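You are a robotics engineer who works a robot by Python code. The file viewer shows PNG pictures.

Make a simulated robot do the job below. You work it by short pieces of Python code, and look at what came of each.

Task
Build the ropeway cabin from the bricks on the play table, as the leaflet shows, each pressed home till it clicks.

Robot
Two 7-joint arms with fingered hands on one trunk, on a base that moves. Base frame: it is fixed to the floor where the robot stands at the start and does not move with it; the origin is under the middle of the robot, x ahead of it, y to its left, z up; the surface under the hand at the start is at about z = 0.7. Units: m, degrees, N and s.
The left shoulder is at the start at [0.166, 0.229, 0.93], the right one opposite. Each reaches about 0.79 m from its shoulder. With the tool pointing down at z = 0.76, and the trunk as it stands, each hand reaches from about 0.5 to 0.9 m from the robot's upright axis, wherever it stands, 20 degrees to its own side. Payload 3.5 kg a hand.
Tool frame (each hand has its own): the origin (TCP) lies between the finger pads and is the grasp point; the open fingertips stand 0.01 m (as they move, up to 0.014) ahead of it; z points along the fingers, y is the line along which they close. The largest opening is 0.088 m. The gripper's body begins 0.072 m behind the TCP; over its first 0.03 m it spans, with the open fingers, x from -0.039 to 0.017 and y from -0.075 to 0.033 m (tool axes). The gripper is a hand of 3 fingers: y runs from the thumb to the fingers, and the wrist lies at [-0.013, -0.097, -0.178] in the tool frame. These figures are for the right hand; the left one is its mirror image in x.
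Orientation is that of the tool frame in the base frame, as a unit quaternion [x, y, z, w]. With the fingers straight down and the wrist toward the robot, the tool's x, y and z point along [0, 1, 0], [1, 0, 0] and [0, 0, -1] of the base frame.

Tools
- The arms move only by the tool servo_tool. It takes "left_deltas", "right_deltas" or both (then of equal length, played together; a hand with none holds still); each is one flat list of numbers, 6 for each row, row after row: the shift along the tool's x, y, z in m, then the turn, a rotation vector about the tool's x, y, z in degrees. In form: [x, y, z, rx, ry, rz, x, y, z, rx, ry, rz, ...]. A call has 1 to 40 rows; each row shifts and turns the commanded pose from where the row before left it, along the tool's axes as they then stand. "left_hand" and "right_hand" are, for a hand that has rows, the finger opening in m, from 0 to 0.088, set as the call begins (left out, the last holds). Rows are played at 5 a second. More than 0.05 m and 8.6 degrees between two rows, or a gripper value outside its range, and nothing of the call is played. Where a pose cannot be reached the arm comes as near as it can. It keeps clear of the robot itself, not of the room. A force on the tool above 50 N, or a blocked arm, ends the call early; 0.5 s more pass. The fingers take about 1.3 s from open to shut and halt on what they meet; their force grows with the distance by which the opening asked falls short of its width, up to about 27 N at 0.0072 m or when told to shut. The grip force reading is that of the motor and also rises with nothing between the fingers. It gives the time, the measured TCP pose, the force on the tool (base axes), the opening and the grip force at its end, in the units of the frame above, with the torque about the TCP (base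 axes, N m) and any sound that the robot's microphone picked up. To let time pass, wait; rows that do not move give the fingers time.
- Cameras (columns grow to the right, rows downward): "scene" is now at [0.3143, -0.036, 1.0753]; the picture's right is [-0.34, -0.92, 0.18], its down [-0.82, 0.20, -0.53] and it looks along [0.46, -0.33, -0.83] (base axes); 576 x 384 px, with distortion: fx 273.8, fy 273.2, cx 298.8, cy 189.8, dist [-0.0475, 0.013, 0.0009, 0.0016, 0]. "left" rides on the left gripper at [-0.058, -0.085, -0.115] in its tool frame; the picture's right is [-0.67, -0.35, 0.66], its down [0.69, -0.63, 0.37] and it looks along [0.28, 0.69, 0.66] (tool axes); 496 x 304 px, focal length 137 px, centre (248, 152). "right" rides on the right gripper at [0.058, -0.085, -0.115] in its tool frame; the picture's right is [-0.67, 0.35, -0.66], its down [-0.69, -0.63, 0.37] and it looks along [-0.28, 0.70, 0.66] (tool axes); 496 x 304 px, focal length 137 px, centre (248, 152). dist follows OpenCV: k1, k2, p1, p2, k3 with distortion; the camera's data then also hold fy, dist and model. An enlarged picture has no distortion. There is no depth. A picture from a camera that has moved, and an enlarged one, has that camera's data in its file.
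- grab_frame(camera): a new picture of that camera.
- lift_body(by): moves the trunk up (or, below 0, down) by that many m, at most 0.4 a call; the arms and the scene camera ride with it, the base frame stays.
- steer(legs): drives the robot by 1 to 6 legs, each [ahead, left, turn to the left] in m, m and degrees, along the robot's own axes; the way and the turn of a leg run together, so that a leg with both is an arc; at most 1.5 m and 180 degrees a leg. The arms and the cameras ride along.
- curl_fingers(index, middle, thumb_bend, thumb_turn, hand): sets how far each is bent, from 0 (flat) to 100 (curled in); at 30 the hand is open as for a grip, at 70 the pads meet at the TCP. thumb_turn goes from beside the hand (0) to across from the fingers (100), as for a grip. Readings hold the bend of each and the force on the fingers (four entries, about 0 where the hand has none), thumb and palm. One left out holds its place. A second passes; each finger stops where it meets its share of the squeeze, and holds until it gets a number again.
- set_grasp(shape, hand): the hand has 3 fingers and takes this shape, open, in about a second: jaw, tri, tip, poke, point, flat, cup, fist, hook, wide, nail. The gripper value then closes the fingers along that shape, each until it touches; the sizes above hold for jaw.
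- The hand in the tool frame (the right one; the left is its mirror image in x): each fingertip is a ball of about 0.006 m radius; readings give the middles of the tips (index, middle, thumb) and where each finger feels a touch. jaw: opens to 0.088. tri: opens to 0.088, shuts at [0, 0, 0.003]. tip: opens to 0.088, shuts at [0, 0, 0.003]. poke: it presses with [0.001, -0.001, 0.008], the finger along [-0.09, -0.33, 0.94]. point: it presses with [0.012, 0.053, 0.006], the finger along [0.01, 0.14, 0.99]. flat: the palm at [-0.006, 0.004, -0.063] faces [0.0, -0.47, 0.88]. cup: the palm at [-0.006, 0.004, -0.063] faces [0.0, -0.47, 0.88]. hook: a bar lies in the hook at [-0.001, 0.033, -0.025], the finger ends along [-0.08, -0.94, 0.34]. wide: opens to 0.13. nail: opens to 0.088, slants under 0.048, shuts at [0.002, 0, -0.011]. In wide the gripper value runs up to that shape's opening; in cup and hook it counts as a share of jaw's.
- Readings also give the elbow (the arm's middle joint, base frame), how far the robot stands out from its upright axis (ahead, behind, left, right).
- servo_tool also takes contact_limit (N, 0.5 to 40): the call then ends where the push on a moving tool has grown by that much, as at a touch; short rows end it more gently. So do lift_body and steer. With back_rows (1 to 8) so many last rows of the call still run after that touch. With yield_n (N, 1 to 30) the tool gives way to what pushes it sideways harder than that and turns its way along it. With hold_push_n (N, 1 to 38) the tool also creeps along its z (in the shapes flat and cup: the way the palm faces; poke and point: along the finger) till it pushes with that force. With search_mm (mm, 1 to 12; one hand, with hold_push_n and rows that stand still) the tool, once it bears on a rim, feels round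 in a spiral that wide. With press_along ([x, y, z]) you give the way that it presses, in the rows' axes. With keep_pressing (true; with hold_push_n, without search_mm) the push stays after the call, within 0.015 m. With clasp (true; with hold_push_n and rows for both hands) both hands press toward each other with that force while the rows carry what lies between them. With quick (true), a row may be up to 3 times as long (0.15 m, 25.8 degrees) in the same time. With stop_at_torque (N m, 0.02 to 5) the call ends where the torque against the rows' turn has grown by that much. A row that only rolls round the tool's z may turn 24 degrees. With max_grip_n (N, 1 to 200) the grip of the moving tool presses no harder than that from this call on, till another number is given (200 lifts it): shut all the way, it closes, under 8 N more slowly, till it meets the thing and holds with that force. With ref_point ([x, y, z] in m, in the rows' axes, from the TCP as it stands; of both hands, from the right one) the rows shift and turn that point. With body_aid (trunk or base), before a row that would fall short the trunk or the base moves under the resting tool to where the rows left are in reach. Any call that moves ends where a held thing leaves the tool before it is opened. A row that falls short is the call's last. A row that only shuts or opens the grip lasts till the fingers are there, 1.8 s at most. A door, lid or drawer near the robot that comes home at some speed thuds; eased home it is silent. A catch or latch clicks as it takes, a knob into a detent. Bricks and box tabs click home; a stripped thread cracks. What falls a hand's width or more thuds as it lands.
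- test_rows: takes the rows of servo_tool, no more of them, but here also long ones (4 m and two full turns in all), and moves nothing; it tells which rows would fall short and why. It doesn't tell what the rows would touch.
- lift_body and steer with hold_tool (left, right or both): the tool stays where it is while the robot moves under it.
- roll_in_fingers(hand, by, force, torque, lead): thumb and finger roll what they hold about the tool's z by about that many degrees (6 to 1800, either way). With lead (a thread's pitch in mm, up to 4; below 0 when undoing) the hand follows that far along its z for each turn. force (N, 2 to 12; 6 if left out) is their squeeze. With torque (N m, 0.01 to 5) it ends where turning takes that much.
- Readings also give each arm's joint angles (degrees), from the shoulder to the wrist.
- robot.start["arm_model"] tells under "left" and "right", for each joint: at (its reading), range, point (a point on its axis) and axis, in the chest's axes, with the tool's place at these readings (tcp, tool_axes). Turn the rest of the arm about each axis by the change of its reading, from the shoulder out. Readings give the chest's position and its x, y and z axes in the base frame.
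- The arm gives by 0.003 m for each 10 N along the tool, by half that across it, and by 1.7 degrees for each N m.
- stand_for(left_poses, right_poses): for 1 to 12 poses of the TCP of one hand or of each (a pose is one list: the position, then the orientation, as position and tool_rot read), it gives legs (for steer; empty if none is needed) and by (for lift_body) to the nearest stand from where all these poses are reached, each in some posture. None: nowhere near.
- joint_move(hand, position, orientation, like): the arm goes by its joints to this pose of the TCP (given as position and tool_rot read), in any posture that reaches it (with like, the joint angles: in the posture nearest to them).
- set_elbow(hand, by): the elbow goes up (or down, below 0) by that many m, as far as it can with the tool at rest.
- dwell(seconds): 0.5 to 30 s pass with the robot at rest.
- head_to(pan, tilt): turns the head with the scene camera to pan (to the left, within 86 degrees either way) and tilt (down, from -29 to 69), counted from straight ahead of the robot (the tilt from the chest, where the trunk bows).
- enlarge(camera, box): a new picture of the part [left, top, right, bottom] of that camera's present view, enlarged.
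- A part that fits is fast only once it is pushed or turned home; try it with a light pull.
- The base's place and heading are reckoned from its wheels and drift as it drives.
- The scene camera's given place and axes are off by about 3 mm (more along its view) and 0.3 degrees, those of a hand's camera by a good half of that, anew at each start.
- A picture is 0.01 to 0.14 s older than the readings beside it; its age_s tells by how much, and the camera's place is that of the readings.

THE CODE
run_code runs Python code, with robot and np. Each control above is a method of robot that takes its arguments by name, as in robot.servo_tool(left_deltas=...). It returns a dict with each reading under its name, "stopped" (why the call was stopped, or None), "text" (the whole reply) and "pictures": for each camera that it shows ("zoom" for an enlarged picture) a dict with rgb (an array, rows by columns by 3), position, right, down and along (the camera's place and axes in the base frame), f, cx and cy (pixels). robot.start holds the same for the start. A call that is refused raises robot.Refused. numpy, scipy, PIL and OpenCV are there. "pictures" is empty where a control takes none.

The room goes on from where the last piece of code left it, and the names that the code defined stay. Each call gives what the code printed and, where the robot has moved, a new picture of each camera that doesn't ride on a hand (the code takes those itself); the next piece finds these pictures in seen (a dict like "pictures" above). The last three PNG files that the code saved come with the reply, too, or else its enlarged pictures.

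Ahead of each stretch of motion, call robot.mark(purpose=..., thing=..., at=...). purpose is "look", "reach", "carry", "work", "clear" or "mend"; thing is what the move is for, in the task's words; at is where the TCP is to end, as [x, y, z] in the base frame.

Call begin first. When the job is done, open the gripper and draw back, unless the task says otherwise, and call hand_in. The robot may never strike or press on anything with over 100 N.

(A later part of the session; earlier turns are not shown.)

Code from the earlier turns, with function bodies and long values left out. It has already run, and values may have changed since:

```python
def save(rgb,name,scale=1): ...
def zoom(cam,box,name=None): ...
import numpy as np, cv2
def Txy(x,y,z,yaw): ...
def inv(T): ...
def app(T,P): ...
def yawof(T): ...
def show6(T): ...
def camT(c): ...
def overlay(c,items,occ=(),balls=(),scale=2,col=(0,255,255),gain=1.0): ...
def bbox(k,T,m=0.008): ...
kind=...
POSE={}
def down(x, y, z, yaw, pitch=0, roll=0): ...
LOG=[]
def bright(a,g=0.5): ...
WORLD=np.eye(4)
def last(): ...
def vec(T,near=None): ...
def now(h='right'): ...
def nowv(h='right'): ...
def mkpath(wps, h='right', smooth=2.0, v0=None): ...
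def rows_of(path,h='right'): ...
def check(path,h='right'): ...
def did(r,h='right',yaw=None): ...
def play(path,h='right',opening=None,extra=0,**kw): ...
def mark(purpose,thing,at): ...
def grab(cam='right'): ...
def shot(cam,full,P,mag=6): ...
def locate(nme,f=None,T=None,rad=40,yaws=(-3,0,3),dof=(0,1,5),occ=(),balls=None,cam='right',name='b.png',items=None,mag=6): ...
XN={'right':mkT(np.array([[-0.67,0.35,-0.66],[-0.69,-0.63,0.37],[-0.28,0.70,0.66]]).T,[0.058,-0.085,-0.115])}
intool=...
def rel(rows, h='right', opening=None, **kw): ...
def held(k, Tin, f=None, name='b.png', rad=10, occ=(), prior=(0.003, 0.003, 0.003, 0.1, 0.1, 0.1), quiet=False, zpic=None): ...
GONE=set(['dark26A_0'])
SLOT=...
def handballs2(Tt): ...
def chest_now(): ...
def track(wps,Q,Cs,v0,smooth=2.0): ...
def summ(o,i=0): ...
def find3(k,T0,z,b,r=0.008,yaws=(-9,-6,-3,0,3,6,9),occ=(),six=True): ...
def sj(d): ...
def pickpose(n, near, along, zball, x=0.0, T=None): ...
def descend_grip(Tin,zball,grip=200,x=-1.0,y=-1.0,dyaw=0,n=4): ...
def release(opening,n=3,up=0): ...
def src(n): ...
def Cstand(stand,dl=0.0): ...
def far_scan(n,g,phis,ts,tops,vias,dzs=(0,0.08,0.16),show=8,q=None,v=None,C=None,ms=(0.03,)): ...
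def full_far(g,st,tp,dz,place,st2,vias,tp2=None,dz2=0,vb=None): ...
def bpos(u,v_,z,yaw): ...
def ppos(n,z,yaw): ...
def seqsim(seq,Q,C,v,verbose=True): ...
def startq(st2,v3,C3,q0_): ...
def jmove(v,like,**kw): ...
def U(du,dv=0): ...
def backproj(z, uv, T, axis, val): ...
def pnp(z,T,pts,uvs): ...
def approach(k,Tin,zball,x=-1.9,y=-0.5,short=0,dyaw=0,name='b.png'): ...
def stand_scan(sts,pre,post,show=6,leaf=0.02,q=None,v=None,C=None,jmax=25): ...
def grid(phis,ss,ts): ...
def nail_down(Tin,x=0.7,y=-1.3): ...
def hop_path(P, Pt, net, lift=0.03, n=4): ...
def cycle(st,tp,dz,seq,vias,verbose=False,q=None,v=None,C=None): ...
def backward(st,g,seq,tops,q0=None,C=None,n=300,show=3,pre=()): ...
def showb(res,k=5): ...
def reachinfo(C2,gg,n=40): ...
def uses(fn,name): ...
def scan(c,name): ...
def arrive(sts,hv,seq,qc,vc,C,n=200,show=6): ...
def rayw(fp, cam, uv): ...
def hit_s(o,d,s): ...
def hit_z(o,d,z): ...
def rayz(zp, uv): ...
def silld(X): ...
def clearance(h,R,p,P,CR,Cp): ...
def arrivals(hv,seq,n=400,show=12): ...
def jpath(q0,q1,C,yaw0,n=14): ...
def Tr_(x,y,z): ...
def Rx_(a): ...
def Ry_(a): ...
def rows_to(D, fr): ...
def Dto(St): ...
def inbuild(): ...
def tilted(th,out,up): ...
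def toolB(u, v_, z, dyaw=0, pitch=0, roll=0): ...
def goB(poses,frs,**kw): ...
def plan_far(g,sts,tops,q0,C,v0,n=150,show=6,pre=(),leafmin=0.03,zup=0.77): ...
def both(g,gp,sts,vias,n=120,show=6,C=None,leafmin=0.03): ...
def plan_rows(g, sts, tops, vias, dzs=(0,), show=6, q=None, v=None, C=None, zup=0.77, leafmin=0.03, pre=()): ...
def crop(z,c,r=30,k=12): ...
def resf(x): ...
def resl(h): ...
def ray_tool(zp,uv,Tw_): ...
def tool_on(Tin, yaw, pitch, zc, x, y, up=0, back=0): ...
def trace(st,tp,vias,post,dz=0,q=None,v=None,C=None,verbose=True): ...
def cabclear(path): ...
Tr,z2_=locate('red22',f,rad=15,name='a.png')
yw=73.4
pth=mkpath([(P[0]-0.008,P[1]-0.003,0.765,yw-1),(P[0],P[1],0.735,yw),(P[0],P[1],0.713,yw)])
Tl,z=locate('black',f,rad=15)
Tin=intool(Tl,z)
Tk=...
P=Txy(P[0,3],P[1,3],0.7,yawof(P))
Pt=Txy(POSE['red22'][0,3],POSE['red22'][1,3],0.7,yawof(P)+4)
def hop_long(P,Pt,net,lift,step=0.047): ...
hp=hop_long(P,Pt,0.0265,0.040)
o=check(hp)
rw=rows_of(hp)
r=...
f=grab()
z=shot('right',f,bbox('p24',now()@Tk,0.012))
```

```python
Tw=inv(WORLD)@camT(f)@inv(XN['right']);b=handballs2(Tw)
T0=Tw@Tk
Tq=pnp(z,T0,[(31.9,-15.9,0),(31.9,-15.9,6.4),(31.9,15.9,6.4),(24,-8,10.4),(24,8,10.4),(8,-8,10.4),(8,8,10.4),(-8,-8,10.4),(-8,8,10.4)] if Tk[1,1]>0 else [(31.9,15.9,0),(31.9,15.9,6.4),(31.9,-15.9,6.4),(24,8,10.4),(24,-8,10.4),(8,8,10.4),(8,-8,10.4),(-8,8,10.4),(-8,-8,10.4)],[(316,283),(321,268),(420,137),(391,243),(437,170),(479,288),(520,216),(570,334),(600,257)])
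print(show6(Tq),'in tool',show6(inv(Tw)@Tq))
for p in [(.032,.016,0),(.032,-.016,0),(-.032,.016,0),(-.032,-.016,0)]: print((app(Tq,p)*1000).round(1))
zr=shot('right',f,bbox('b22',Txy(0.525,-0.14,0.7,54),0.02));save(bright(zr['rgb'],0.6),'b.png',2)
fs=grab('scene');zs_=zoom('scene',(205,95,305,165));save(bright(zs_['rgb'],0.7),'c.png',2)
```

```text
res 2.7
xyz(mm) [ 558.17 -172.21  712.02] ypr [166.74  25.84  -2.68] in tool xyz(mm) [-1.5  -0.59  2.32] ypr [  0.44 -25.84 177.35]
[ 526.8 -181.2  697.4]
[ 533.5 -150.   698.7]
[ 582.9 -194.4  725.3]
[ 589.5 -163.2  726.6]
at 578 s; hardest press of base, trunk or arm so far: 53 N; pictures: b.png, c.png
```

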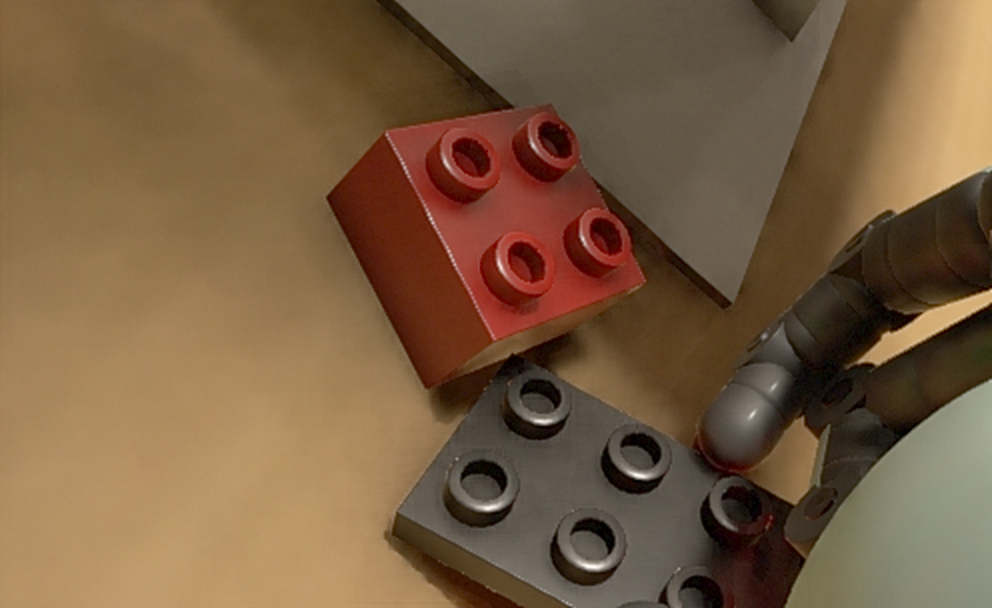

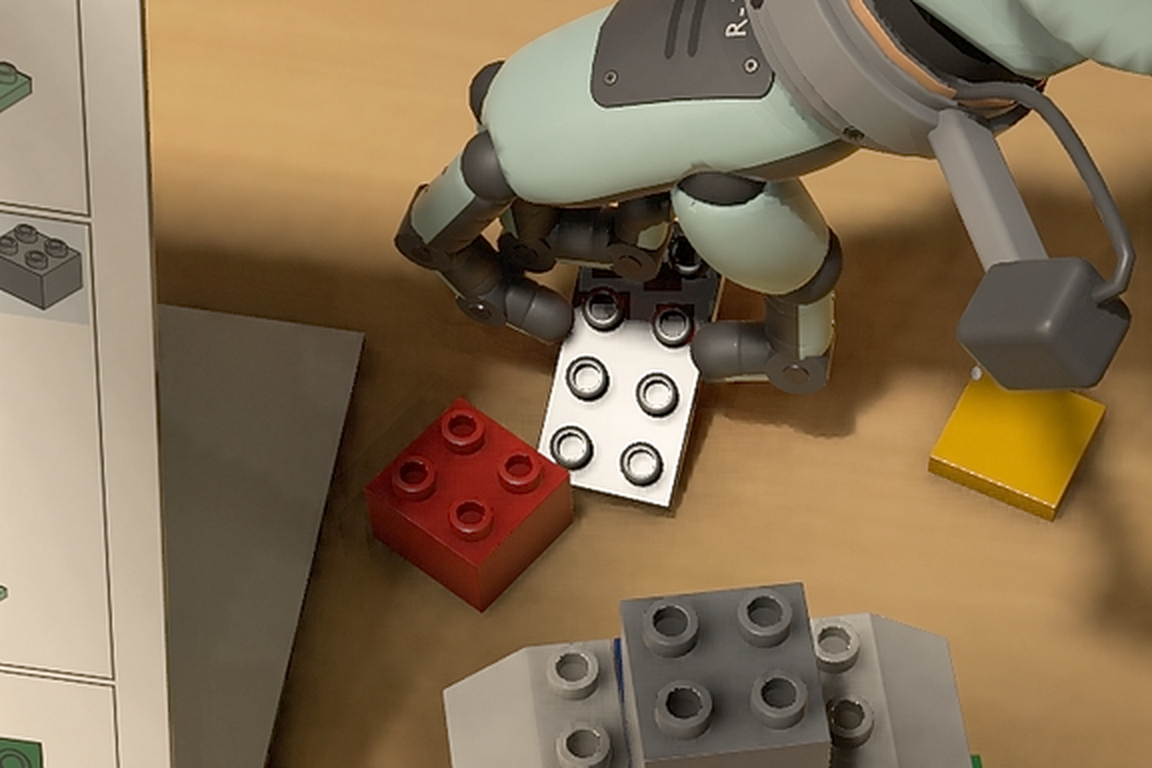

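```python
Rr=find3('b22',Txy(0.520,-0.138,0.7,46),zr,b,r=0.012,yaws=range(-15,16,3))
save(overlay(zr,[('b22',Rr)],(),b,gain=1.5)['rgb'],'b.png')
RED0=POSE['red22'].copy();POSE['red22']=Rr;print('moved',((Rr-RED0)[:2,3]*1000).round(1))
v=nowv();mark('mend','black 2x4 plate',(v[0]+0.06,v[1]-0.018,0.7))
pth=[v+np.array([dx,dy,dz,0,0,0])/1000 for dx,dy,dz in ((12,-4,-1),(32,-10,-4),(51,-15,-9),(60,-18,-13))]
r=play(pth)
r=rel([(0,0,0),(0,0,0),(0,0,-8),(0,0,-14)],opening=0.05)
f=grab();Tl,z=locate('black',f,T=Txy(0.618,-0.190,0.7,167),rad=25,yaws=(-8,-4,0,4,8))
```

```text
b22 sc 1.03 xyz(mm) [ 518.67 -138.2   700.  ] ypr [52.85  0.    0.  ] frac 0.97 rms 0.5
    6dof xyz(mm) [ 518.85 -138.11  699.98] ypr [52.68 -0.45 -0.35] rms 0.44
moved [-37.1  37.2]
t=578.9 stop=stopped in row 4 (right hand): the held thing left the tool; the commanded pose is now the measured one | tcp [ 611.  -188.2  701.6] ypr [7.736e+01 3.000e-02 3.400e-01] | F [-0.8, -1.2, 1.1] M [0.02, -0.04, -0.02] | open 0.0198 grip 3.5 ff [0.8, 0.0, 0.0, 0.1, 1.1, 0.0]
   q [56.2, 59.9, -61.4, 82.0, 100.1, -41.7, -14.5] elbow [0.4577, -0.4993, 0.9872] clear [0.113, 0.048, 0.23] chest [0.0233, -0.2293, 1.0892] tips [[0.0024, 0.016, -0.0099], [-0.0077, -0.0028, -0.0395], [0.0028, -0.0159, -0.011]]
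   * right_touch : [[0.0043, 0.0131, -0.0052], None, [0.0051, -0.0127, -0.0059]]
   * right joints allow a turn about the tool's z of : [10.0, -70.0]
   * hardest press of base, trunk or arm so far : 53 N
   * stops so far : 1
   * stopped in row 4 (right hand) : the held thing left the tool; the commanded pose is now the measured one
t=580.8 stop=None | tcp [ 611.5 -189.1  724.7] ypr [7.736e+01 2.000e-02 2.300e-01] | F [-0.2, -0.5, 0.3] M [0.01, -0.03, -0.02] | open 0.0496 grip 0.1 ff [0.0, 0.0, 0.0, 0.0, 0.1, 0.0]
   q [57.6, 62.2, -61.1, 85.0, 100.4, -43.5, -11.5] elbow [0.4577, -0.5079, 0.9952] clear [0.117, 0.071, 0.233] chest [0.0236, -0.2292, 1.0891] tips [[-0.0002, 0.0301, -0.0095], [-0.0076, -0.003, -0.0394], [0.0003, -0.0321, -0.0101]]
   * right joints allow a turn about the tool's z of : [10.0, -80.0]
   * hardest press of base, trunk or arm so far : 53 N
   * stops so far : 1
black score 0.46 xyz(mm) [ 608.32 -193.03  700.  ] ypr [167.05   0.     0.  ] shift [-9.7 -3.   0. ] frac 0.76 rms 0.62 
   6dof xyz(mm) [ 608.43 -193.1   699.88] ypr [166.84   0.45   0.84] sd [0.23 0.23 0.45 0.36 0.51 0.28] 0.56
at 581 s; hardest press of base, trunk or arm so far: 53 N; pictures: scene, b.png
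```

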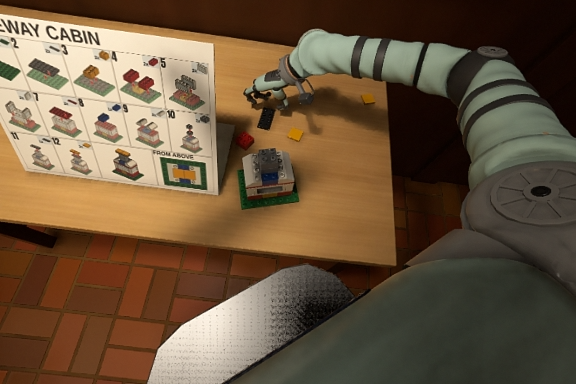

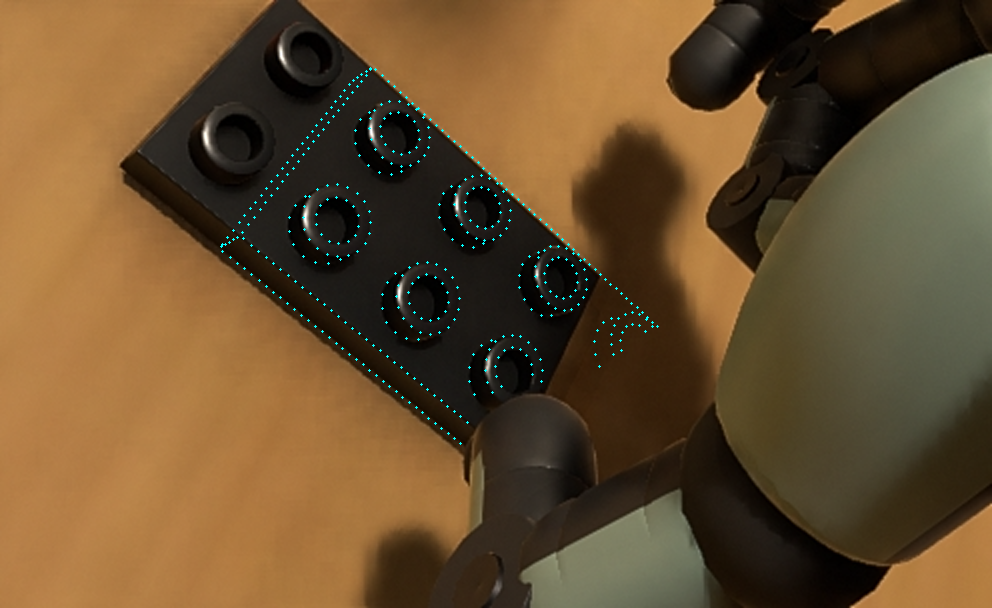

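```python
Tl,z=locate('black',f,T=Txy(0.5927,-0.1894,0.7,167),rad=10);POSE['black']=Tl
g=pickpose('red22',143,True,0.015);print(g)
v=nowv();C,q=chest_now()
way=[(v[0]-0.01,v[1]+0.01,0.755,v[3]+25),(g[0]+0.012,g[1]-0.008,0.76,g[3]-8),(g[0],g[1],0.748,g[3])]
tg=g+np.array([0.550-POSE['red22'][0,3],-0.145-POSE['red22'][1,3],0,4,0,0])
for w in (way,way+[tuple(g)],way+[tuple(g),tuple(tg),(tg[0],tg[1],0.76,tg[3]),ppos('black',0.74,77)]):
    o,p=track(w,q[None],C[None],v);print(summ(o),cabclear(p).min().round(3))
```

```text
black score 0.98 xyz(mm) [ 592.6  -189.41  700.  ] ypr [167.1   0.    0. ] shift [-0.1 -0.   0. ] frac 0.94 rms 0.61 
   6dof xyz(mm) [ 592.57 -189.59  700.07] ypr [166.97   0.29   0.97] sd [0.09 0.13 0.24 0.28 0.27 0.15] 0.55
[ 5.17507544e-01 -1.38570998e-01  7.18000000e-01  1.42848266e+02
  0.00000000e+00  0.00000000e+00]
err 0.001 leaf 0.028 self 0.212 wall 0.073 mar 30 j4 60 jump 9 q [ 66.  48. -59.  76. 134. -88. -58.] elbow z 0.98 0.049
err 0.001 leaf 0.035 self 0.207 wall 0.064 mar 30 j4 58 jump 9 q [ 64.  45. -60.  72. 132. -86. -62.] elbow z 0.96 0.042
err 0.001 leaf 0.035 self 0.206 wall 0.073 mar 25 j4 52 jump 10 q [ 59.  66. -63.  92.  96. -42.  -4.] elbow z 1.01 0.055
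at 581 s; hardest press of base, trunk or arm so far: 53 N; pictures: b.png
```

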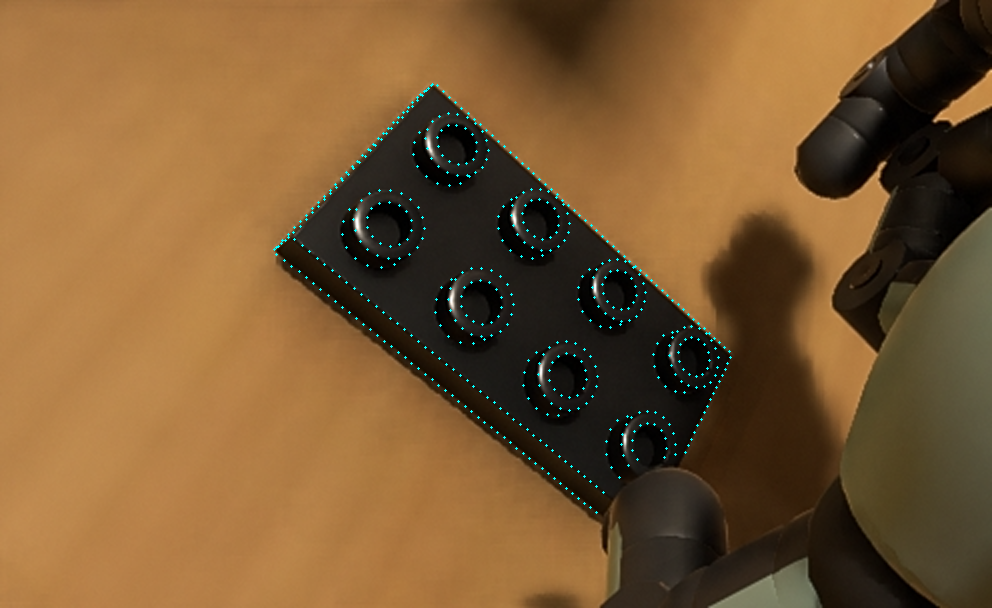

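```python
import inspect
print(g,way,tg)
print(nowv())
for n in ['red22','black','tileA','tileB','base','grey24']:
    if n in POSE: print(n,show6(POSE[n]),kind[n])
print(show6(RED0))
print([n for n in POSE if n not in GONE])
f=grab('scene');save(f['rgb'],'a.png')
f=grab();save(f['rgb'],'b.png')
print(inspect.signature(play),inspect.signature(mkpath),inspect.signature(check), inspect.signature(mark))
```

```text
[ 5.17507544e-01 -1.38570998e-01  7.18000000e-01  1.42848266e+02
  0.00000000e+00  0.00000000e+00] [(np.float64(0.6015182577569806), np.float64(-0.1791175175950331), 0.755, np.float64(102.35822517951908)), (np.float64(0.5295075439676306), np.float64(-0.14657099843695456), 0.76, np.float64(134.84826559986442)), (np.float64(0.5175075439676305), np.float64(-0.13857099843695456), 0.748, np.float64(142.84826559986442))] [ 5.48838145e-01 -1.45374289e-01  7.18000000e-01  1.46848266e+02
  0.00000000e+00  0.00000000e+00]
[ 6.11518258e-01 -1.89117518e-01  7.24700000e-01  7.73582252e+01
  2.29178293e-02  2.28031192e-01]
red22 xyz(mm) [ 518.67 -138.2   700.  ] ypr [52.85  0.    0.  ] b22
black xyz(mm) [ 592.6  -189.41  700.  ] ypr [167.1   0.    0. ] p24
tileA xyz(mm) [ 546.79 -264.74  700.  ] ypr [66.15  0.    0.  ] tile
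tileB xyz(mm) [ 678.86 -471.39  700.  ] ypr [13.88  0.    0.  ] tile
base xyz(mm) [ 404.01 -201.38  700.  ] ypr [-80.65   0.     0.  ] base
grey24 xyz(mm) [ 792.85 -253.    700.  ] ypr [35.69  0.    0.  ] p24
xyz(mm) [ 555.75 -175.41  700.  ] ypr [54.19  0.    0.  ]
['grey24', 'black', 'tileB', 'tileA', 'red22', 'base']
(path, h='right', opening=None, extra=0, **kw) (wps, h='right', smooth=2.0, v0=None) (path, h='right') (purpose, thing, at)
at 581 s; hardest press of base, trunk or arm so far: 53 N; pictures: a.png, b.png
```

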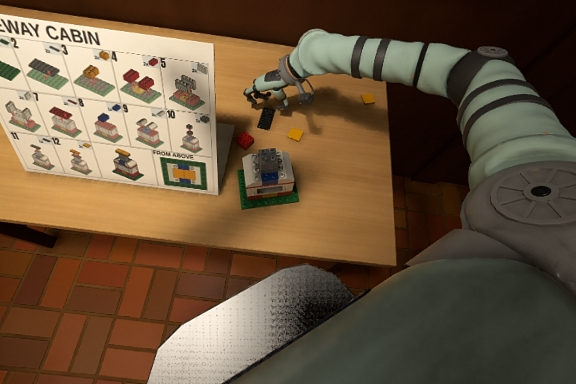

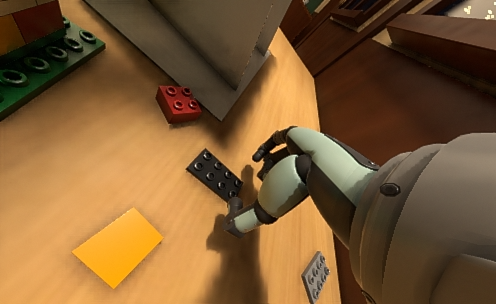

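```python
r=robot.enlarge(camera='scene',box=[10,120,220,200]);save(r['pictures']['zoom']['rgb'],'a.png')
r=robot.enlarge(camera='scene',box=[210,90,330,220]);save(r['pictures']['zoom']['rgb'],'b.png')
print(SLOT['bk'],SLOT['tR'],SLOT['tL'])
```

```text
('p24', array([[ 1.    , -0.    ,  0.    ,  0.    ],
       [ 0.    ,  1.    ,  0.    ,  0.    ],
       [ 0.    ,  0.    ,  1.    ,  0.1344],
       [ 0.    ,  0.    ,  0.    ,  1.    ]])) ('tile', array([[ 1.    , -0.    ,  0.    ,  0.016 ],
       [ 0.    ,  1.    ,  0.    ,  0.    ],
       [ 0.    ,  0.    ,  1.    ,  0.1408],
       [ 0.    ,  0.    ,  0.    ,  1.    ]])) ('tile', array([[ 1.    , -0.    ,  0.    , -0.016 ],
       [ 0.    ,  1.    ,  0.    ,  0.    ],
       [ 0.    ,  0.    ,  1.    ,  0.1408],
       [ 0.    ,  0.    ,  0.    ,  1.    ]]))
at 581 s; hardest press of base, trunk or arm so far: 53 N; pictures: a.png, b.png
```

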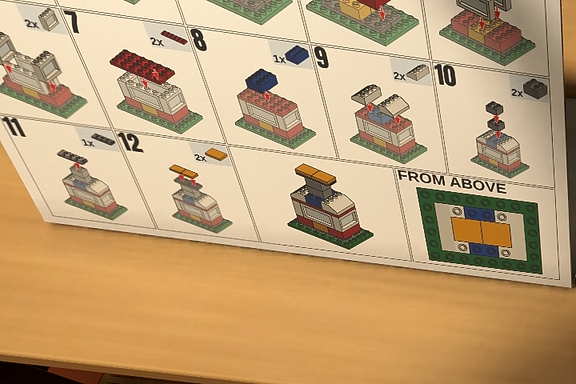

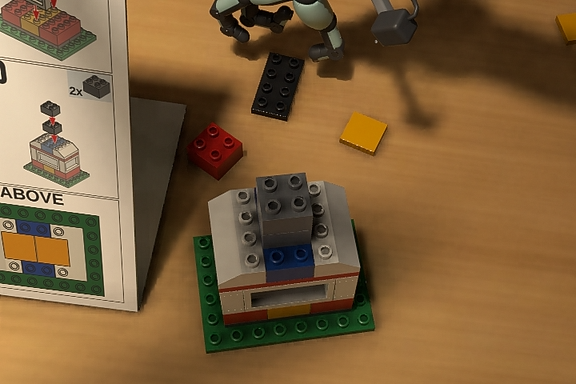

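```python
mark('mend','spare red 2x2 brick',g[:3])
robot.set_grasp(shape='jaw',hand='right')
p=mkpath([np.r_[w,0,0] for w in way])
print(len(p),cabclear(p).min())
r=play(p,opening=0.050)
print(r['stopped'],nowv())
f=grab();T,z=locate('red22',f=f,rad=25)
save(f['rgb'],'a.png')
print(show6(intool(T,z)))
```

```text
11 0.04929545197063108
t=584.5 stop=None | tcp [ 515.8 -138.4  747.4] ypr [ 1.4268e+02 -1.0000e-01 -5.0000e-02] | F [0.5, -0.6, -0.4] M [0.05, 0.01, 0.02] | open 0.0502 grip 0.3 ff [0.0, 0.0, 0.1, 0.0, 0.0, 0.1]
   q [64.7, 47.9, -57.7, 76.7, 133.1, -88.5, -57.1] elbow [0.4694, -0.4293, 0.9797] clear [0.027, 0.093, 0.212] chest [0.0236, -0.2289, 1.0891] tips [[0.0055, 0.0299, 0.0033], [-0.0092, 0.031, 0.003], [-0.0003, -0.0324, 0.0031]]
   * right joints allow a turn about the tool's z of : [170.0, -180.0]
   * hardest press of base, trunk or arm so far : 53 N
   * stops so far : 1
None [ 5.15829133e-01 -1.38363982e-01  7.47400000e-01  1.42683672e+02
 -1.02126508e-01 -5.18646536e-02]
red22 score 0.82 xyz(mm) [ 518.67 -140.14  700.  ] ypr [52.79  0.    0.  ] shift [-0.  -1.9  0. ] frac 0.94 rms 0.65 
   6dof xyz(mm) [ 518.59 -139.84  699.5 ] ypr [52.8  -0.06 -0.12] sd [0.08 0.2  0.31 0.26 0.27 0.16] 0.62
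xyz(mm) [-0.95 -3.7  48.82] ypr [ 1.7991e+02 -1.5000e-01  1.7996e+02]
at 584 s; hardest press of base, trunk or arm so far: 53 N; pictures: scene, b.png, a.png
```

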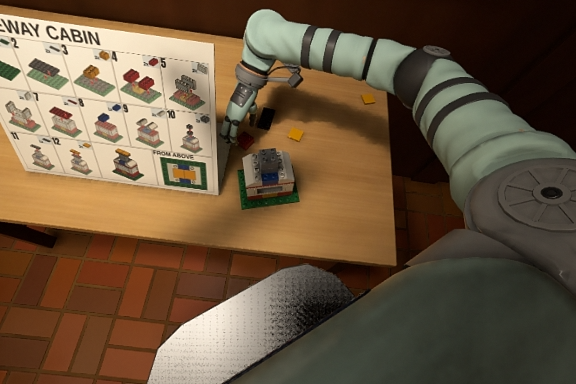

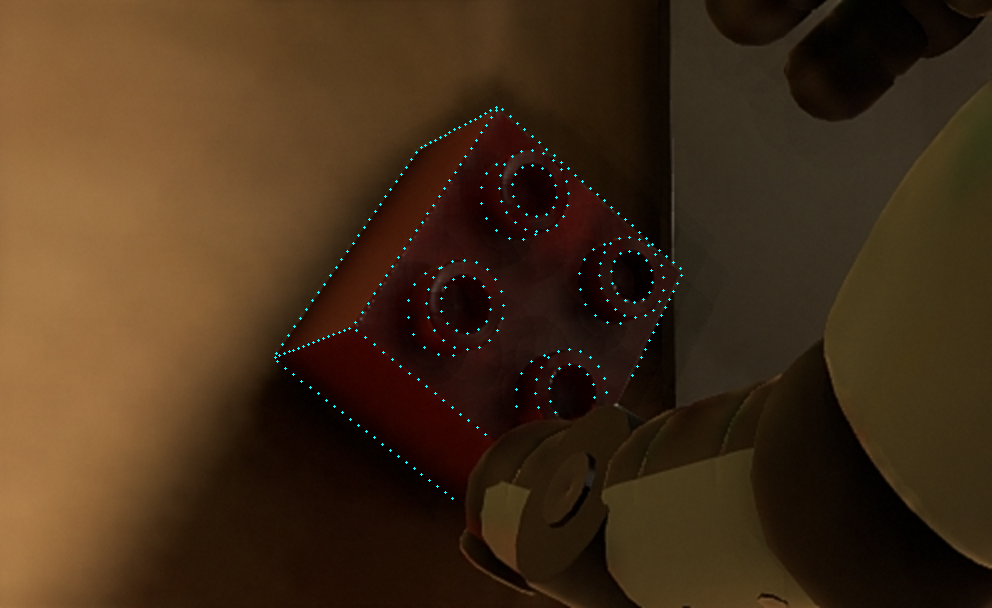

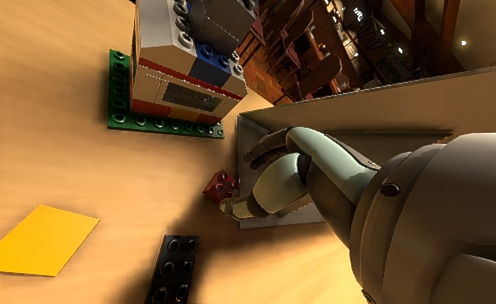

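```python
POSE['red22']=T
Tin=intool(T,z)
Tin=descend_grip(Tin,14,grip=10,x=-1.9,y=-0.5,n=3)
Tin,z=held('b22',Tin)
```

```text
t=585.5 stop=None | tcp [ 516.2 -140.4  716. ] ypr [142.68   0.     0.  ] | F [0.0, 0.7, -0.8] M [0.01, 0.02, -0.01] | open 0.0502 grip 0.1 ff [0.1, 0.0, 0.1, 0.0, 0.0, 0.1]
   q [62.9, 45.6, -59.0, 72.1, 131.7, -86.4, -62.2] elbow [0.4599, -0.4222, 0.9663] clear [0.042, 0.062, 0.207] chest [0.0235, -0.2288, 1.0895] tips [[0.0055, 0.0299, 0.0033], [-0.0092, 0.031, 0.003], [-0.0003, -0.0324, 0.0031]]
   * right joints allow a turn about the tool's z of : [210.0, -170.0]
   * hardest press of base, trunk or arm so far : 53 N
   * stops so far : 1
t=587.2 stop=None | tcp [ 516.1 -140.4  716.3] ypr [142.68   0.     0.  ] | F [0.1, -0.7, -0.3] M [-0.02, 0.02, 0.01] | open 0.0252 grip 10.0 ff [6.3, 3.1, 0.0, 0.0, 9.2, 0.0]
   q [62.9, 45.6, -59.0, 72.2, 131.7, -86.4, -62.1] elbow [0.4616, -0.4232, 0.968] clear [0.042, 0.062, 0.207] chest [0.0235, -0.2288, 1.0895] tips [[0.0043, 0.0175, 0.0044], [-0.0099, 0.0177, 0.0028], [-0.0001, -0.0213, 0.0035]]
   * left_mean force : [0.18, -0.14, 0.07]
   * right_mean force : [-0.15, -0.04, 0.13]
   * right_touch : [[0.0049, 0.0137, 0.0041], [-0.0094, 0.0143, 0.0029], [-0.0003, -0.0178, 0.0026]]
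   * right joints allow a turn about the tool's z of : [210.0, -170.0]
   * hardest press of base, trunk or arm so far : 53 N
   * stops so far : 1
held b22 xyz(mm) [-3.48 -2.46 16.16] ypr [178.41   0.48 179.02] sd [0.13 0.31 0.38 0.29 0.34 0.18] frac 0.94 rms 0.67
at 587 s; hardest press of base, trunk or arm so far: 53 N; pictures: scene, b.png
```

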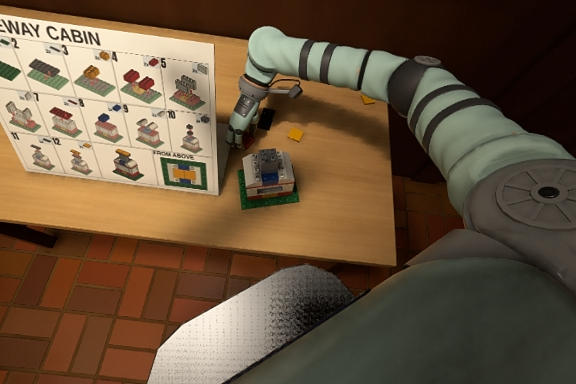

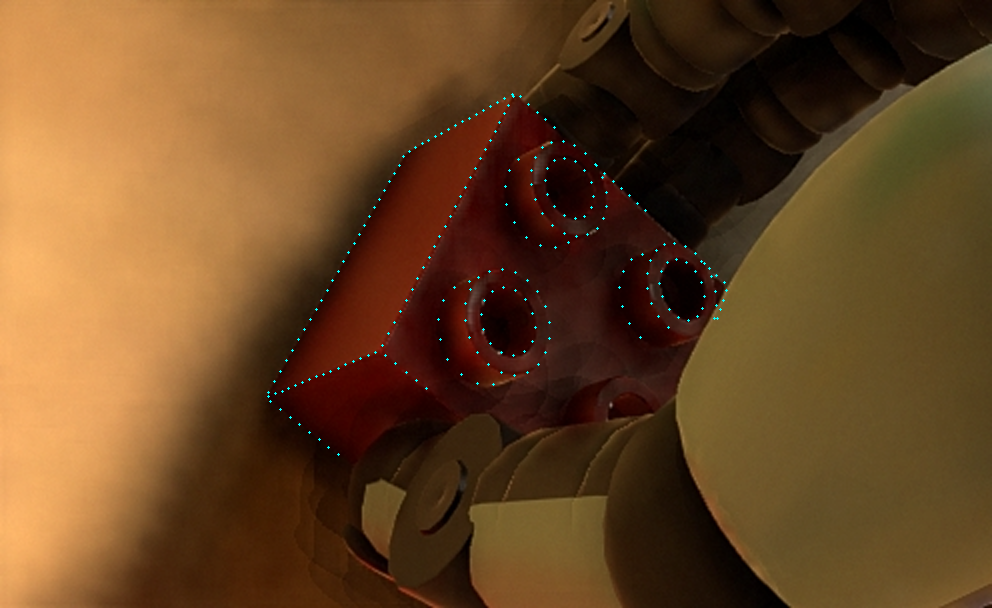

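```python
v=nowv();Pt=Txy(0.550,-0.146,0.7,56)
Pn=down(*v)@Tin
print(show6(Pn))
e=vec(Txy(Pt[0,3],Pt[1,3],0,56)@inv(Txy(Pn[0,3],Pn[1,3],0,yawof(POSE['red22'])))@down(*v),v[3]+3)
print(e)
mark('mend','spare red 2x2 brick',e[:3])
rows=[v+(e-v)*k+np.array([0,0,z_,0,0,0]) for k,z_ in ((0.05,0.004),(0.35,0.006),(0.7,0.006),(0.95,0.004),(1,0.0015),(1,0.0))]
r=play(rows)
```

```text
xyz(mm) [ 520.15 -139.1   700.14] ypr [54.28 -0.48 -0.98]
[  0.54601443  -0.14749882   0.7163     145.89779126   0.
   0.        ]
t=588.7 stop=None | tcp [ 549.1 -147.1  716.7] ypr [ 1.4607e+02  5.0000e-02 -1.0000e-01] | F [-0.5, 0.1, -0.6] M [0.01, 0.01, -0.02] | open 0.0253 grip 10.8 ff [6.9, 3.5, 0.0, 0.0, 10.3, 0.1]
   q [65.6, 42.7, -58.3, 61.2, 136.0, -94.0, -68.3] elbow [0.4638, -0.4036, 0.9706] clear [0.071, 0.063, 0.202] chest [0.0236, -0.2288, 1.0895] tips [[0.0056, 0.0168, 0.003], [-0.0099, 0.0177, 0.0028], [-0.0001, -0.0213, 0.0035]]
   * right_touch : [[0.0049, 0.0131, 0.0029], [-0.0084, 0.0141, 0.0027], [0.0005, -0.0184, 0.0029]]
   * right joints allow a turn about the tool's z of : [220.0, -160.0]
   * hardest press of base, trunk or arm so far : 53 N
   * stops so far : 1
at 589 s; hardest press of base, trunk or arm so far: 53 N; pictures: scene
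```

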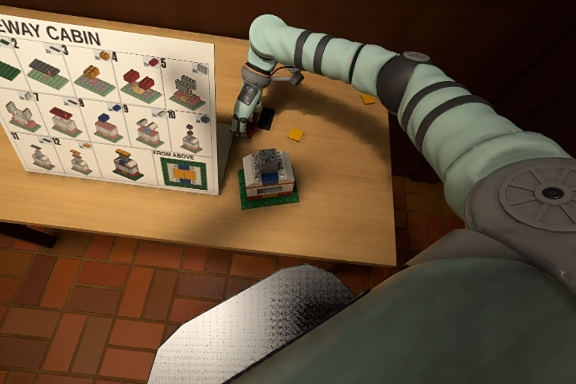

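```python
POSE['red22']=Txy(0.553,-0.1455,0.7,56)
mark('clear','spare red 2x2 brick',nowv()[:3]+[0,0,0.03])
r=release(0.044,n=2)
P=POSE['black'];y=yawof(P)-90
hv=np.r_[P[:3,3]-down(0,0,0,y)[:3,:3]@[0.0007,-0.0013,0],y,0,0];hv[2]=0.713
v=nowv()
mark('reach','black 2x4 plate',hv[:3])
p=mkpath([v+[0,0,0.024,0,0,0],np.r_[0.5*(v[:2]+hv[:2]),0.748,0.5*(v[3]+hv[3]),0,0],np.r_[hv[:2],0.738,hv[3],0,0]])
print(len(p),cabclear(p).min())
r=play(p)
robot.set_grasp(shape='nail',hand='right')
f=grab();T,z=locate('red22',f=f,rad=25,name='a.png');POSE['red22']=T
T,z=locate('black',f=f,rad=25,name='b.png')
print(show6(intool(T,z)))
```

```text
t=590.3 stop=None | tcp [ 549.2 -147.2  716.7] ypr [ 1.4607e+02  5.0000e-02 -1.0000e-01] | F [0.7, 0.0, 0.5] M [-0.01, 0.02, -0.01] | open 0.0428 grip 0.0 ff [0.1, 0.0, 0.1, 0.0, 0.0, 0.0]
   q [65.6, 42.7, -58.3, 61.3, 135.9, -94.0, -68.3] elbow [0.4639, -0.4016, 0.9699] clear [0.071, 0.063, 0.202] chest [0.0236, -0.2288, 1.0895] tips [[0.005, 0.0283, 0.0038], [-0.0097, 0.0278, 0.0033], [-0.0001, -0.0288, 0.0029]]
   * left_mean force : [0.04, 0.09, 0.02]
   * right_mean force : [0.06, 0.09, 0.09]
   * right joints allow a turn about the tool's z of : [220.0, -160.0]
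   * hardest press of base, trunk or arm so far : 53 N
   * stops so far : 1
12 0.06474022210054835
t=593.2 stop=None | tcp [ 592.  -188.3  736.9] ypr [7.724e+01 2.000e-02 2.300e-01] | F [0.7, -0.2, 0.0] M [0.04, -0.02, 0.0] | open 0.0428 grip 0.1 ff [0.0, 0.0, 0.1, 0.0, 0.1, 0.0]
   q [57.2, 64.9, -61.1, 91.6, 95.8, -43.4, -4.5] elbow [0.4569, -0.5177, 1.0051] clear [0.11, 0.083, 0.237] chest [0.0235, -0.2292, 1.0895] tips [[0.005, 0.0283, 0.0038], [-0.0097, 0.0278, 0.0033], [-0.0001, -0.0288, 0.0029]]
   * right joints allow a turn about the tool's z of : [120.0, -220.0]
   * hardest press of base, trunk or arm so far : 53 N
   * stops so far : 1
red22 score 0.97 xyz(mm) [ 552.21 -147.3   700.  ] ypr [56.96  0.    0.  ] shift [-0.8 -1.8  0. ] frac 0.97 rms 0.64 
   6dof xyz(mm) [ 552.47 -146.68  699.32] ypr [56.79 -0.34 -0.19] sd [0.05 0.17 0.21 0.2  0.19 0.16] 0.53
black score 0.91 xyz(mm) [ 593.49 -189.79  700.  ] ypr [167.05   0.     0.  ] shift [ 0.9 -0.4  0. ] frac 0.92 rms 0.74 
   6dof xyz(mm) [ 593.82 -189.51  699.21] ypr [167.08   0.18   0.81] sd [0.17 0.21 0.42 0.4  0.4  0.22] 0.64
xyz(mm) [-1.26 -0.69 37.73] ypr [   0.18   -0.25 -179.94]
at 594 s; hardest press of base, trunk or arm so far: 53 N; pictures: scene, a.png, b.png
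```

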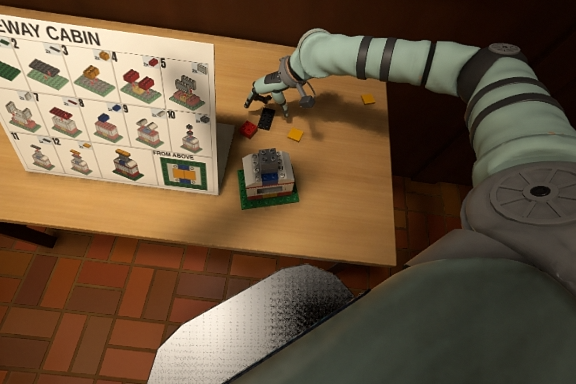

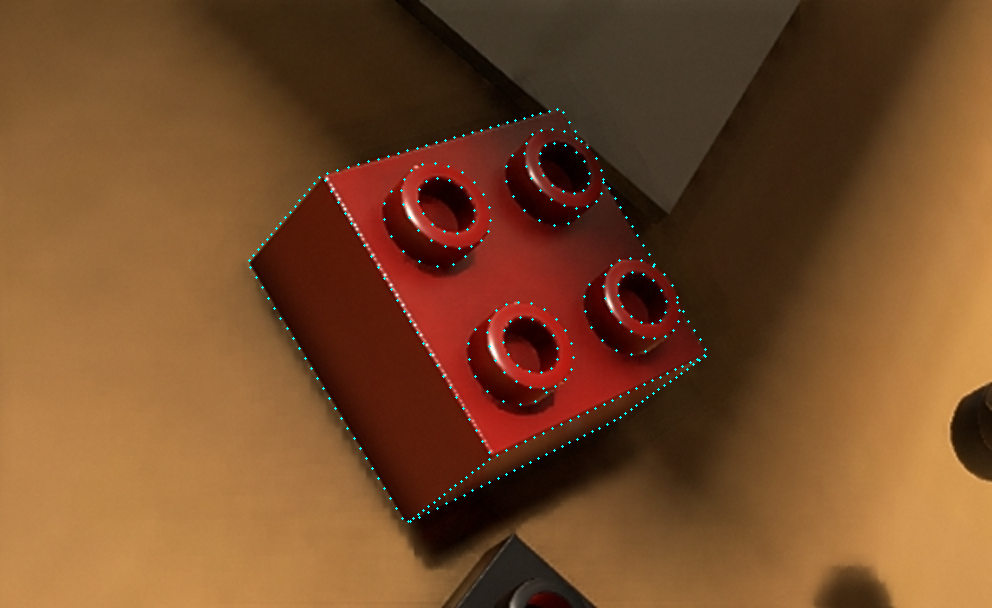

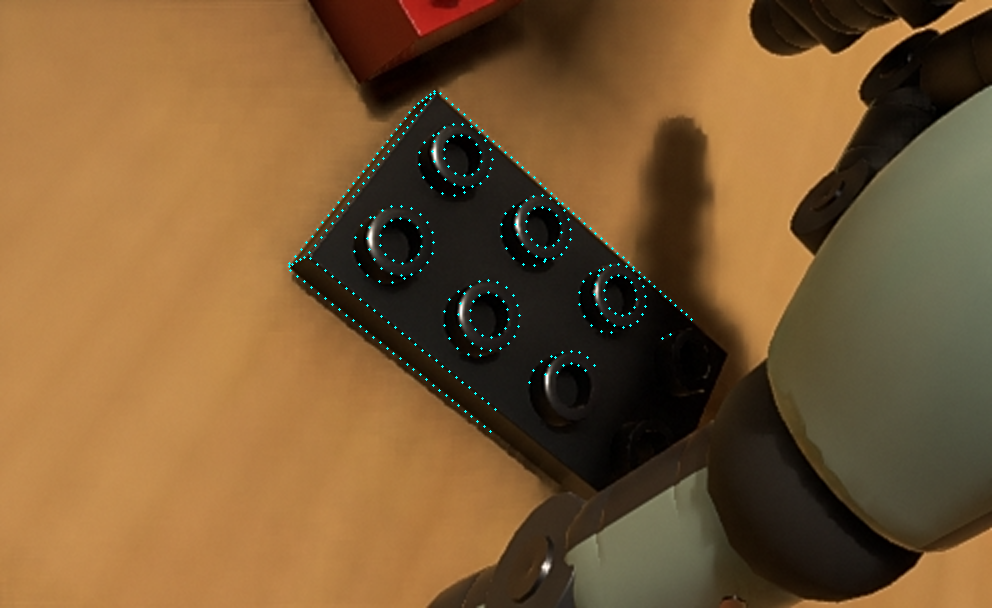

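```python
POSE['black']=T;Tin=intool(T,z)
print(last().keys())
for i,r in enumerate(LOG):
    tp=r.get('right_fingertips') or r.get('right_tips')
    to=r.get('right_touch')
    if tp is not None and to is not None and tp[0][2]<-0.002:
        print(i,round(r.get('time',r.get('t',0)),1),np.round(np.array(r['right_position'])*1000,1) if 'right_position' in r else '',r.get('right_opening'),tp,to)
```

```text
dict_keys(['stopped', 'text', 'time_s', 'left_position', 'left_tool_rot', 'left_ft_force', 'left_moment', 'left_opening', 'left_gripper_force', 'left_shape', 'left_bend', 'left_finger forces', 'left_fingertips', 'left_joint angles', 'left_elbow', 'right_position', 'right_tool_rot', 'right_ft_force', 'right_moment', 'right_opening', 'right_gripper_force', 'right_shape', 'right_bend', 'right_finger forces', 'right_fingertips', 'right_joint angles', 'right_elbow', "right joints allow a turn about the tool's z of", 'trunk travel left (down, up)', 'robot x, y, heading', 'stands out', 'chest position', 'chest axes', 'head pan, tilt', 'hardest press of base, trunk or arm so far', 'stops so far'])
5 0 [ 651.8 -306.8  703.8] 0.1079 [[0.0047, 0.0595, -0.0036], [-0.0098, 0.0594, -0.0017], [-0.0003, -0.0593, -0.0042]] [None, [-0.0061, 0.0635, 0.0038], None]
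18 0 [ 650.  -307.7  695.3] 0.0424 [[-0.0005, 0.0273, -0.0111], [-0.0082, -0.0025, -0.0403], [0.0006, -0.0269, -0.0118]] [[0.0022, 0.0255, -0.0038], None, None]
19 0 [ 649.6 -307.7  695.1] 0.0264 [[0.0012, 0.0177, -0.011], [-0.0067, -0.0015, -0.0488], [0.0017, -0.0208, -0.0116]] [[0.0009, 0.0152, -0.0086], None, [-0.0001, -0.0179, -0.0091]]
20 0 [ 650.6 -306.8  723.1] 0.0261 [[0.0022, 0.0185, -0.0093], [-0.0067, -0.0015, -0.0488], [0.0024, -0.0208, -0.011]] [[-0.0005, 0.0151, -0.008], None, [-0.0006, -0.0177, -0.0064]]
21 0 [ 559.  -344.7  722.4] 0.0261 [[0.0022, 0.0185, -0.0093], [-0.0067, -0.0015, -0.0488], [0.0008, -0.0212, -0.0114]] [[-0.0002, 0.0146, -0.008], None, [-0.0019, -0.0161, -0.0058]]
57 0 [694.7 155.1 695.2] 0.0261 [[0.0013, 0.0179, -0.0098], [-0.0078, -0.0022, -0.0466], [0.0011, -0.0211, -0.0106]] [[0.0011, 0.0146, -0.0084], None, [0.0015, -0.0169, -0.0082]]
58 0 [707.7  63.6 708.7] 0.0239 [[0.0024, 0.0185, -0.0096], [-0.0064, -0.0022, -0.0477], [0.0013, -0.0189, -0.0119]] [[0.0007, 0.017, -0.0038], None, [-0.0021, -0.0146, -0.0074]]
60 0 [712.7  88.6 701.7] 0.0431 [[0.0012, 0.0263, -0.0108], [-0.0083, -0.0027, -0.0401], [0.0016, -0.0278, -0.0114]] [None, None, [-0.0021, -0.0238, -0.0046]]
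63 0 [711.1  94.  696. ] 0.0265 [[0.0005, 0.0179, -0.0107], [-0.0075, -0.0024, -0.0448], [0.0012, -0.0214, -0.0107]] [[0.0018, 0.0141, -0.0091], None, [0.0013, -0.0179, -0.0109]]
64 0 [701.9  38.  709.7] 0.026 [[0.0006, 0.0179, -0.0102], [-0.0075, -0.0024, -0.0448], [0.0012, -0.0214, -0.0107]] [[-0.0005, 0.0141, -0.0073], None, [-0.0012, -0.0178, -0.0042]]
188 0 [ 607.  -377.6  695.5] 0.0419 [[0.0007, 0.0263, -0.0111], [-0.0068, -0.0033, -0.0391], [0.0005, -0.0281, -0.0109]] [[0.0042, 0.0239, -0.0034], None, None]
189 0 [ 606.3 -376.6  695.7] 0.0277 [[0.001, 0.0179, -0.0111], [-0.007, -0.0032, -0.0457], [0.0008, -0.0218, -0.0109]] [[0.0027, 0.0157, -0.0081], None, [0.0009, -0.0166, -0.0112]]
190 0 [ 731.7 -361.4  709.9] 0.0257 [[0.0018, 0.0176, -0.0098], [-0.007, -0.0032, -0.0457], [0.0015, -0.0209, -0.0112]] [[-0.001, 0.0141, -0.0055], None, [-0.0004, -0.0174, -0.0049]]
213 0 [694.5  33.6 696.2] 0.0426 [[0.0014, 0.026, -0.0102], [-0.0076, -0.0038, -0.0396], [-0.0006, -0.0282, -0.0122]] [[0.0036, 0.0244, -0.0037], None, None]
214 0 [693.8  34.5 694.8] 0.0275 [[0.0005, 0.018, -0.0114], [-0.0079, -0.0026, -0.0445], [0.0012, -0.0216, -0.0111]] [[0.002, 0.0146, -0.0099], None, [-0.0004, -0.0171, -0.0105]]
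215 0 [813.   86.2 724.3] 0.0265 [[0.0026, 0.0182, -0.0113], [-0.0073, -0.0032, -0.045], [0.0014, -0.0212, -0.0105]] [[-0.0015, 0.0136, -0.0057], None, [-0.001, -0.0171, -0.0043]]
216 0 [811.9  85.6 722.4] 0.0271 [[0.0009, 0.0182, -0.011], [-0.0073, -0.0032, -0.045], [0.0014, -0.0202, -0.012]] [[-0.0014, 0.0147, -0.0064], None, [0.0002, -0.0174, -0.0067]]
320 0 [ 741.8 -344.5  696.3] 0.0429 [[0.0003, 0.0266, -0.011], [-0.0074, -0.0031, -0.0402], [-0.0004, -0.028, -0.0116]] [[0.0034, 0.0249, -0.0042], None, None]
321 0 [ 742.4 -345.9  694.4] 0.0285 [[0.0014, 0.018, -0.0115], [-0.0081, -0.0027, -0.0461], [0.0015, -0.0219, -0.0126]] [[0.002, 0.0144, -0.0091], None, [-0.0002, -0.0182, -0.0092]]
322 0 [ 557.3 -159.7  720.1] 0.0266 [[0.0014, 0.018, -0.0115], [-0.0081, -0.0027, -0.0461], [0.0013, -0.0205, -0.0127]] [[-0.0009, 0.0144, -0.0062], None, [-0.0022, -0.0166, -0.0055]]
323 0 [ 556.4 -162.   713.7] 0.0266 [[0.0014, 0.018, -0.0115], [-0.0081, -0.0027, -0.0461], [0.0013, -0.0205, -0.0127]] [[0.0004, 0.0139, -0.0063], None, [-0.0017, -0.0165, -0.0053]]
324 0 [ 610.6 -175.5  701.6] 0.0198 [[0.0024, 0.016, -0.0099], [-0.0077, -0.0028, -0.0395], [0.0028, -0.0159, -0.011]] [[0.0043, 0.0131, -0.0052], None, [0.0051, -0.0127, -0.0059]]
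at 594 s; hardest press of base, trunk or arm so far: 53 N; pictures: none, as the robot has not moved
```

```python
d=np.array([Tin[0,3]*1000+0.2,Tin[1,3]*1000+1.3,Tin[2,3]*1000-12])
r=rel([d*0.2,d*0.3,d*0.3,d*0.2],opening=0.042)
f=grab();T,z=locate('black',f=f,rad=15,name='b.png');POSE['black']=T;Tin=intool(T,z);print(show6(Tin))
T,z=locate('red22',f=f,rad=15,name='a.png');POSE['red22']=T
```

```text
t=595.5 stop=None | tcp [ 593.5 -189.3  711.7] ypr [77.13 -0.08  0.35] | F [0.8, -0.7, 0.1] M [0.0, 0.03, 0.01] | open 0.0436 grip 0.1 ff [0.0, 0.1, 0.0, 0.0, 0.0, 0.0]
   q [56.5, 62.6, -63.0, 88.0, 95.8, -40.4, -8.1] elbow [0.4566, -0.5127, 0.9959] clear [0.109, 0.058, 0.234] chest [0.0236, -0.2292, 1.0891] tips [[0.0003, 0.0264, -0.0116], [-0.0078, -0.0036, -0.0398], [0.0, -0.0296, -0.0099]]
   * right joints allow a turn about the tool's z of : [0.0, -100.0]
   * hardest press of base, trunk or arm so far : 53 N
   * stops so far : 1
black score 0.89 xyz(mm) [ 592.63 -190.1   700.  ] ypr [167.14   0.     0.  ] shift [-0.9 -0.3  0. ] frac 0.92 rms 0.6 
   6dof xyz(mm) [ 592.59 -190.2   700.09] ypr [1.6712e+02 3.0000e-02 3.1000e-01] sd [0.17 0.21 0.34 0.33 0.37 0.23] 0.6
xyz(mm) [ 0.33 -0.72 13.22] ypr [ 1.2000e-01 -3.4000e-01 -1.7983e+02]
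red22 score 1.01 xyz(mm) [ 551.19 -147.15  700.  ] ypr [56.73  0.    0.  ] shift [-1.   0.2  0. ] frac 0.98 rms 0.67 
   6dof xyz(mm) [ 551.16 -147.54  700.55] ypr [56.73 -0.46 -0.12] sd [0.05 0.16 0.16 0.19 0.18 0.16] 0.53
at 595 s; hardest press of base, trunk or arm so far: 53 N; pictures: scene, b.png, a.png
```

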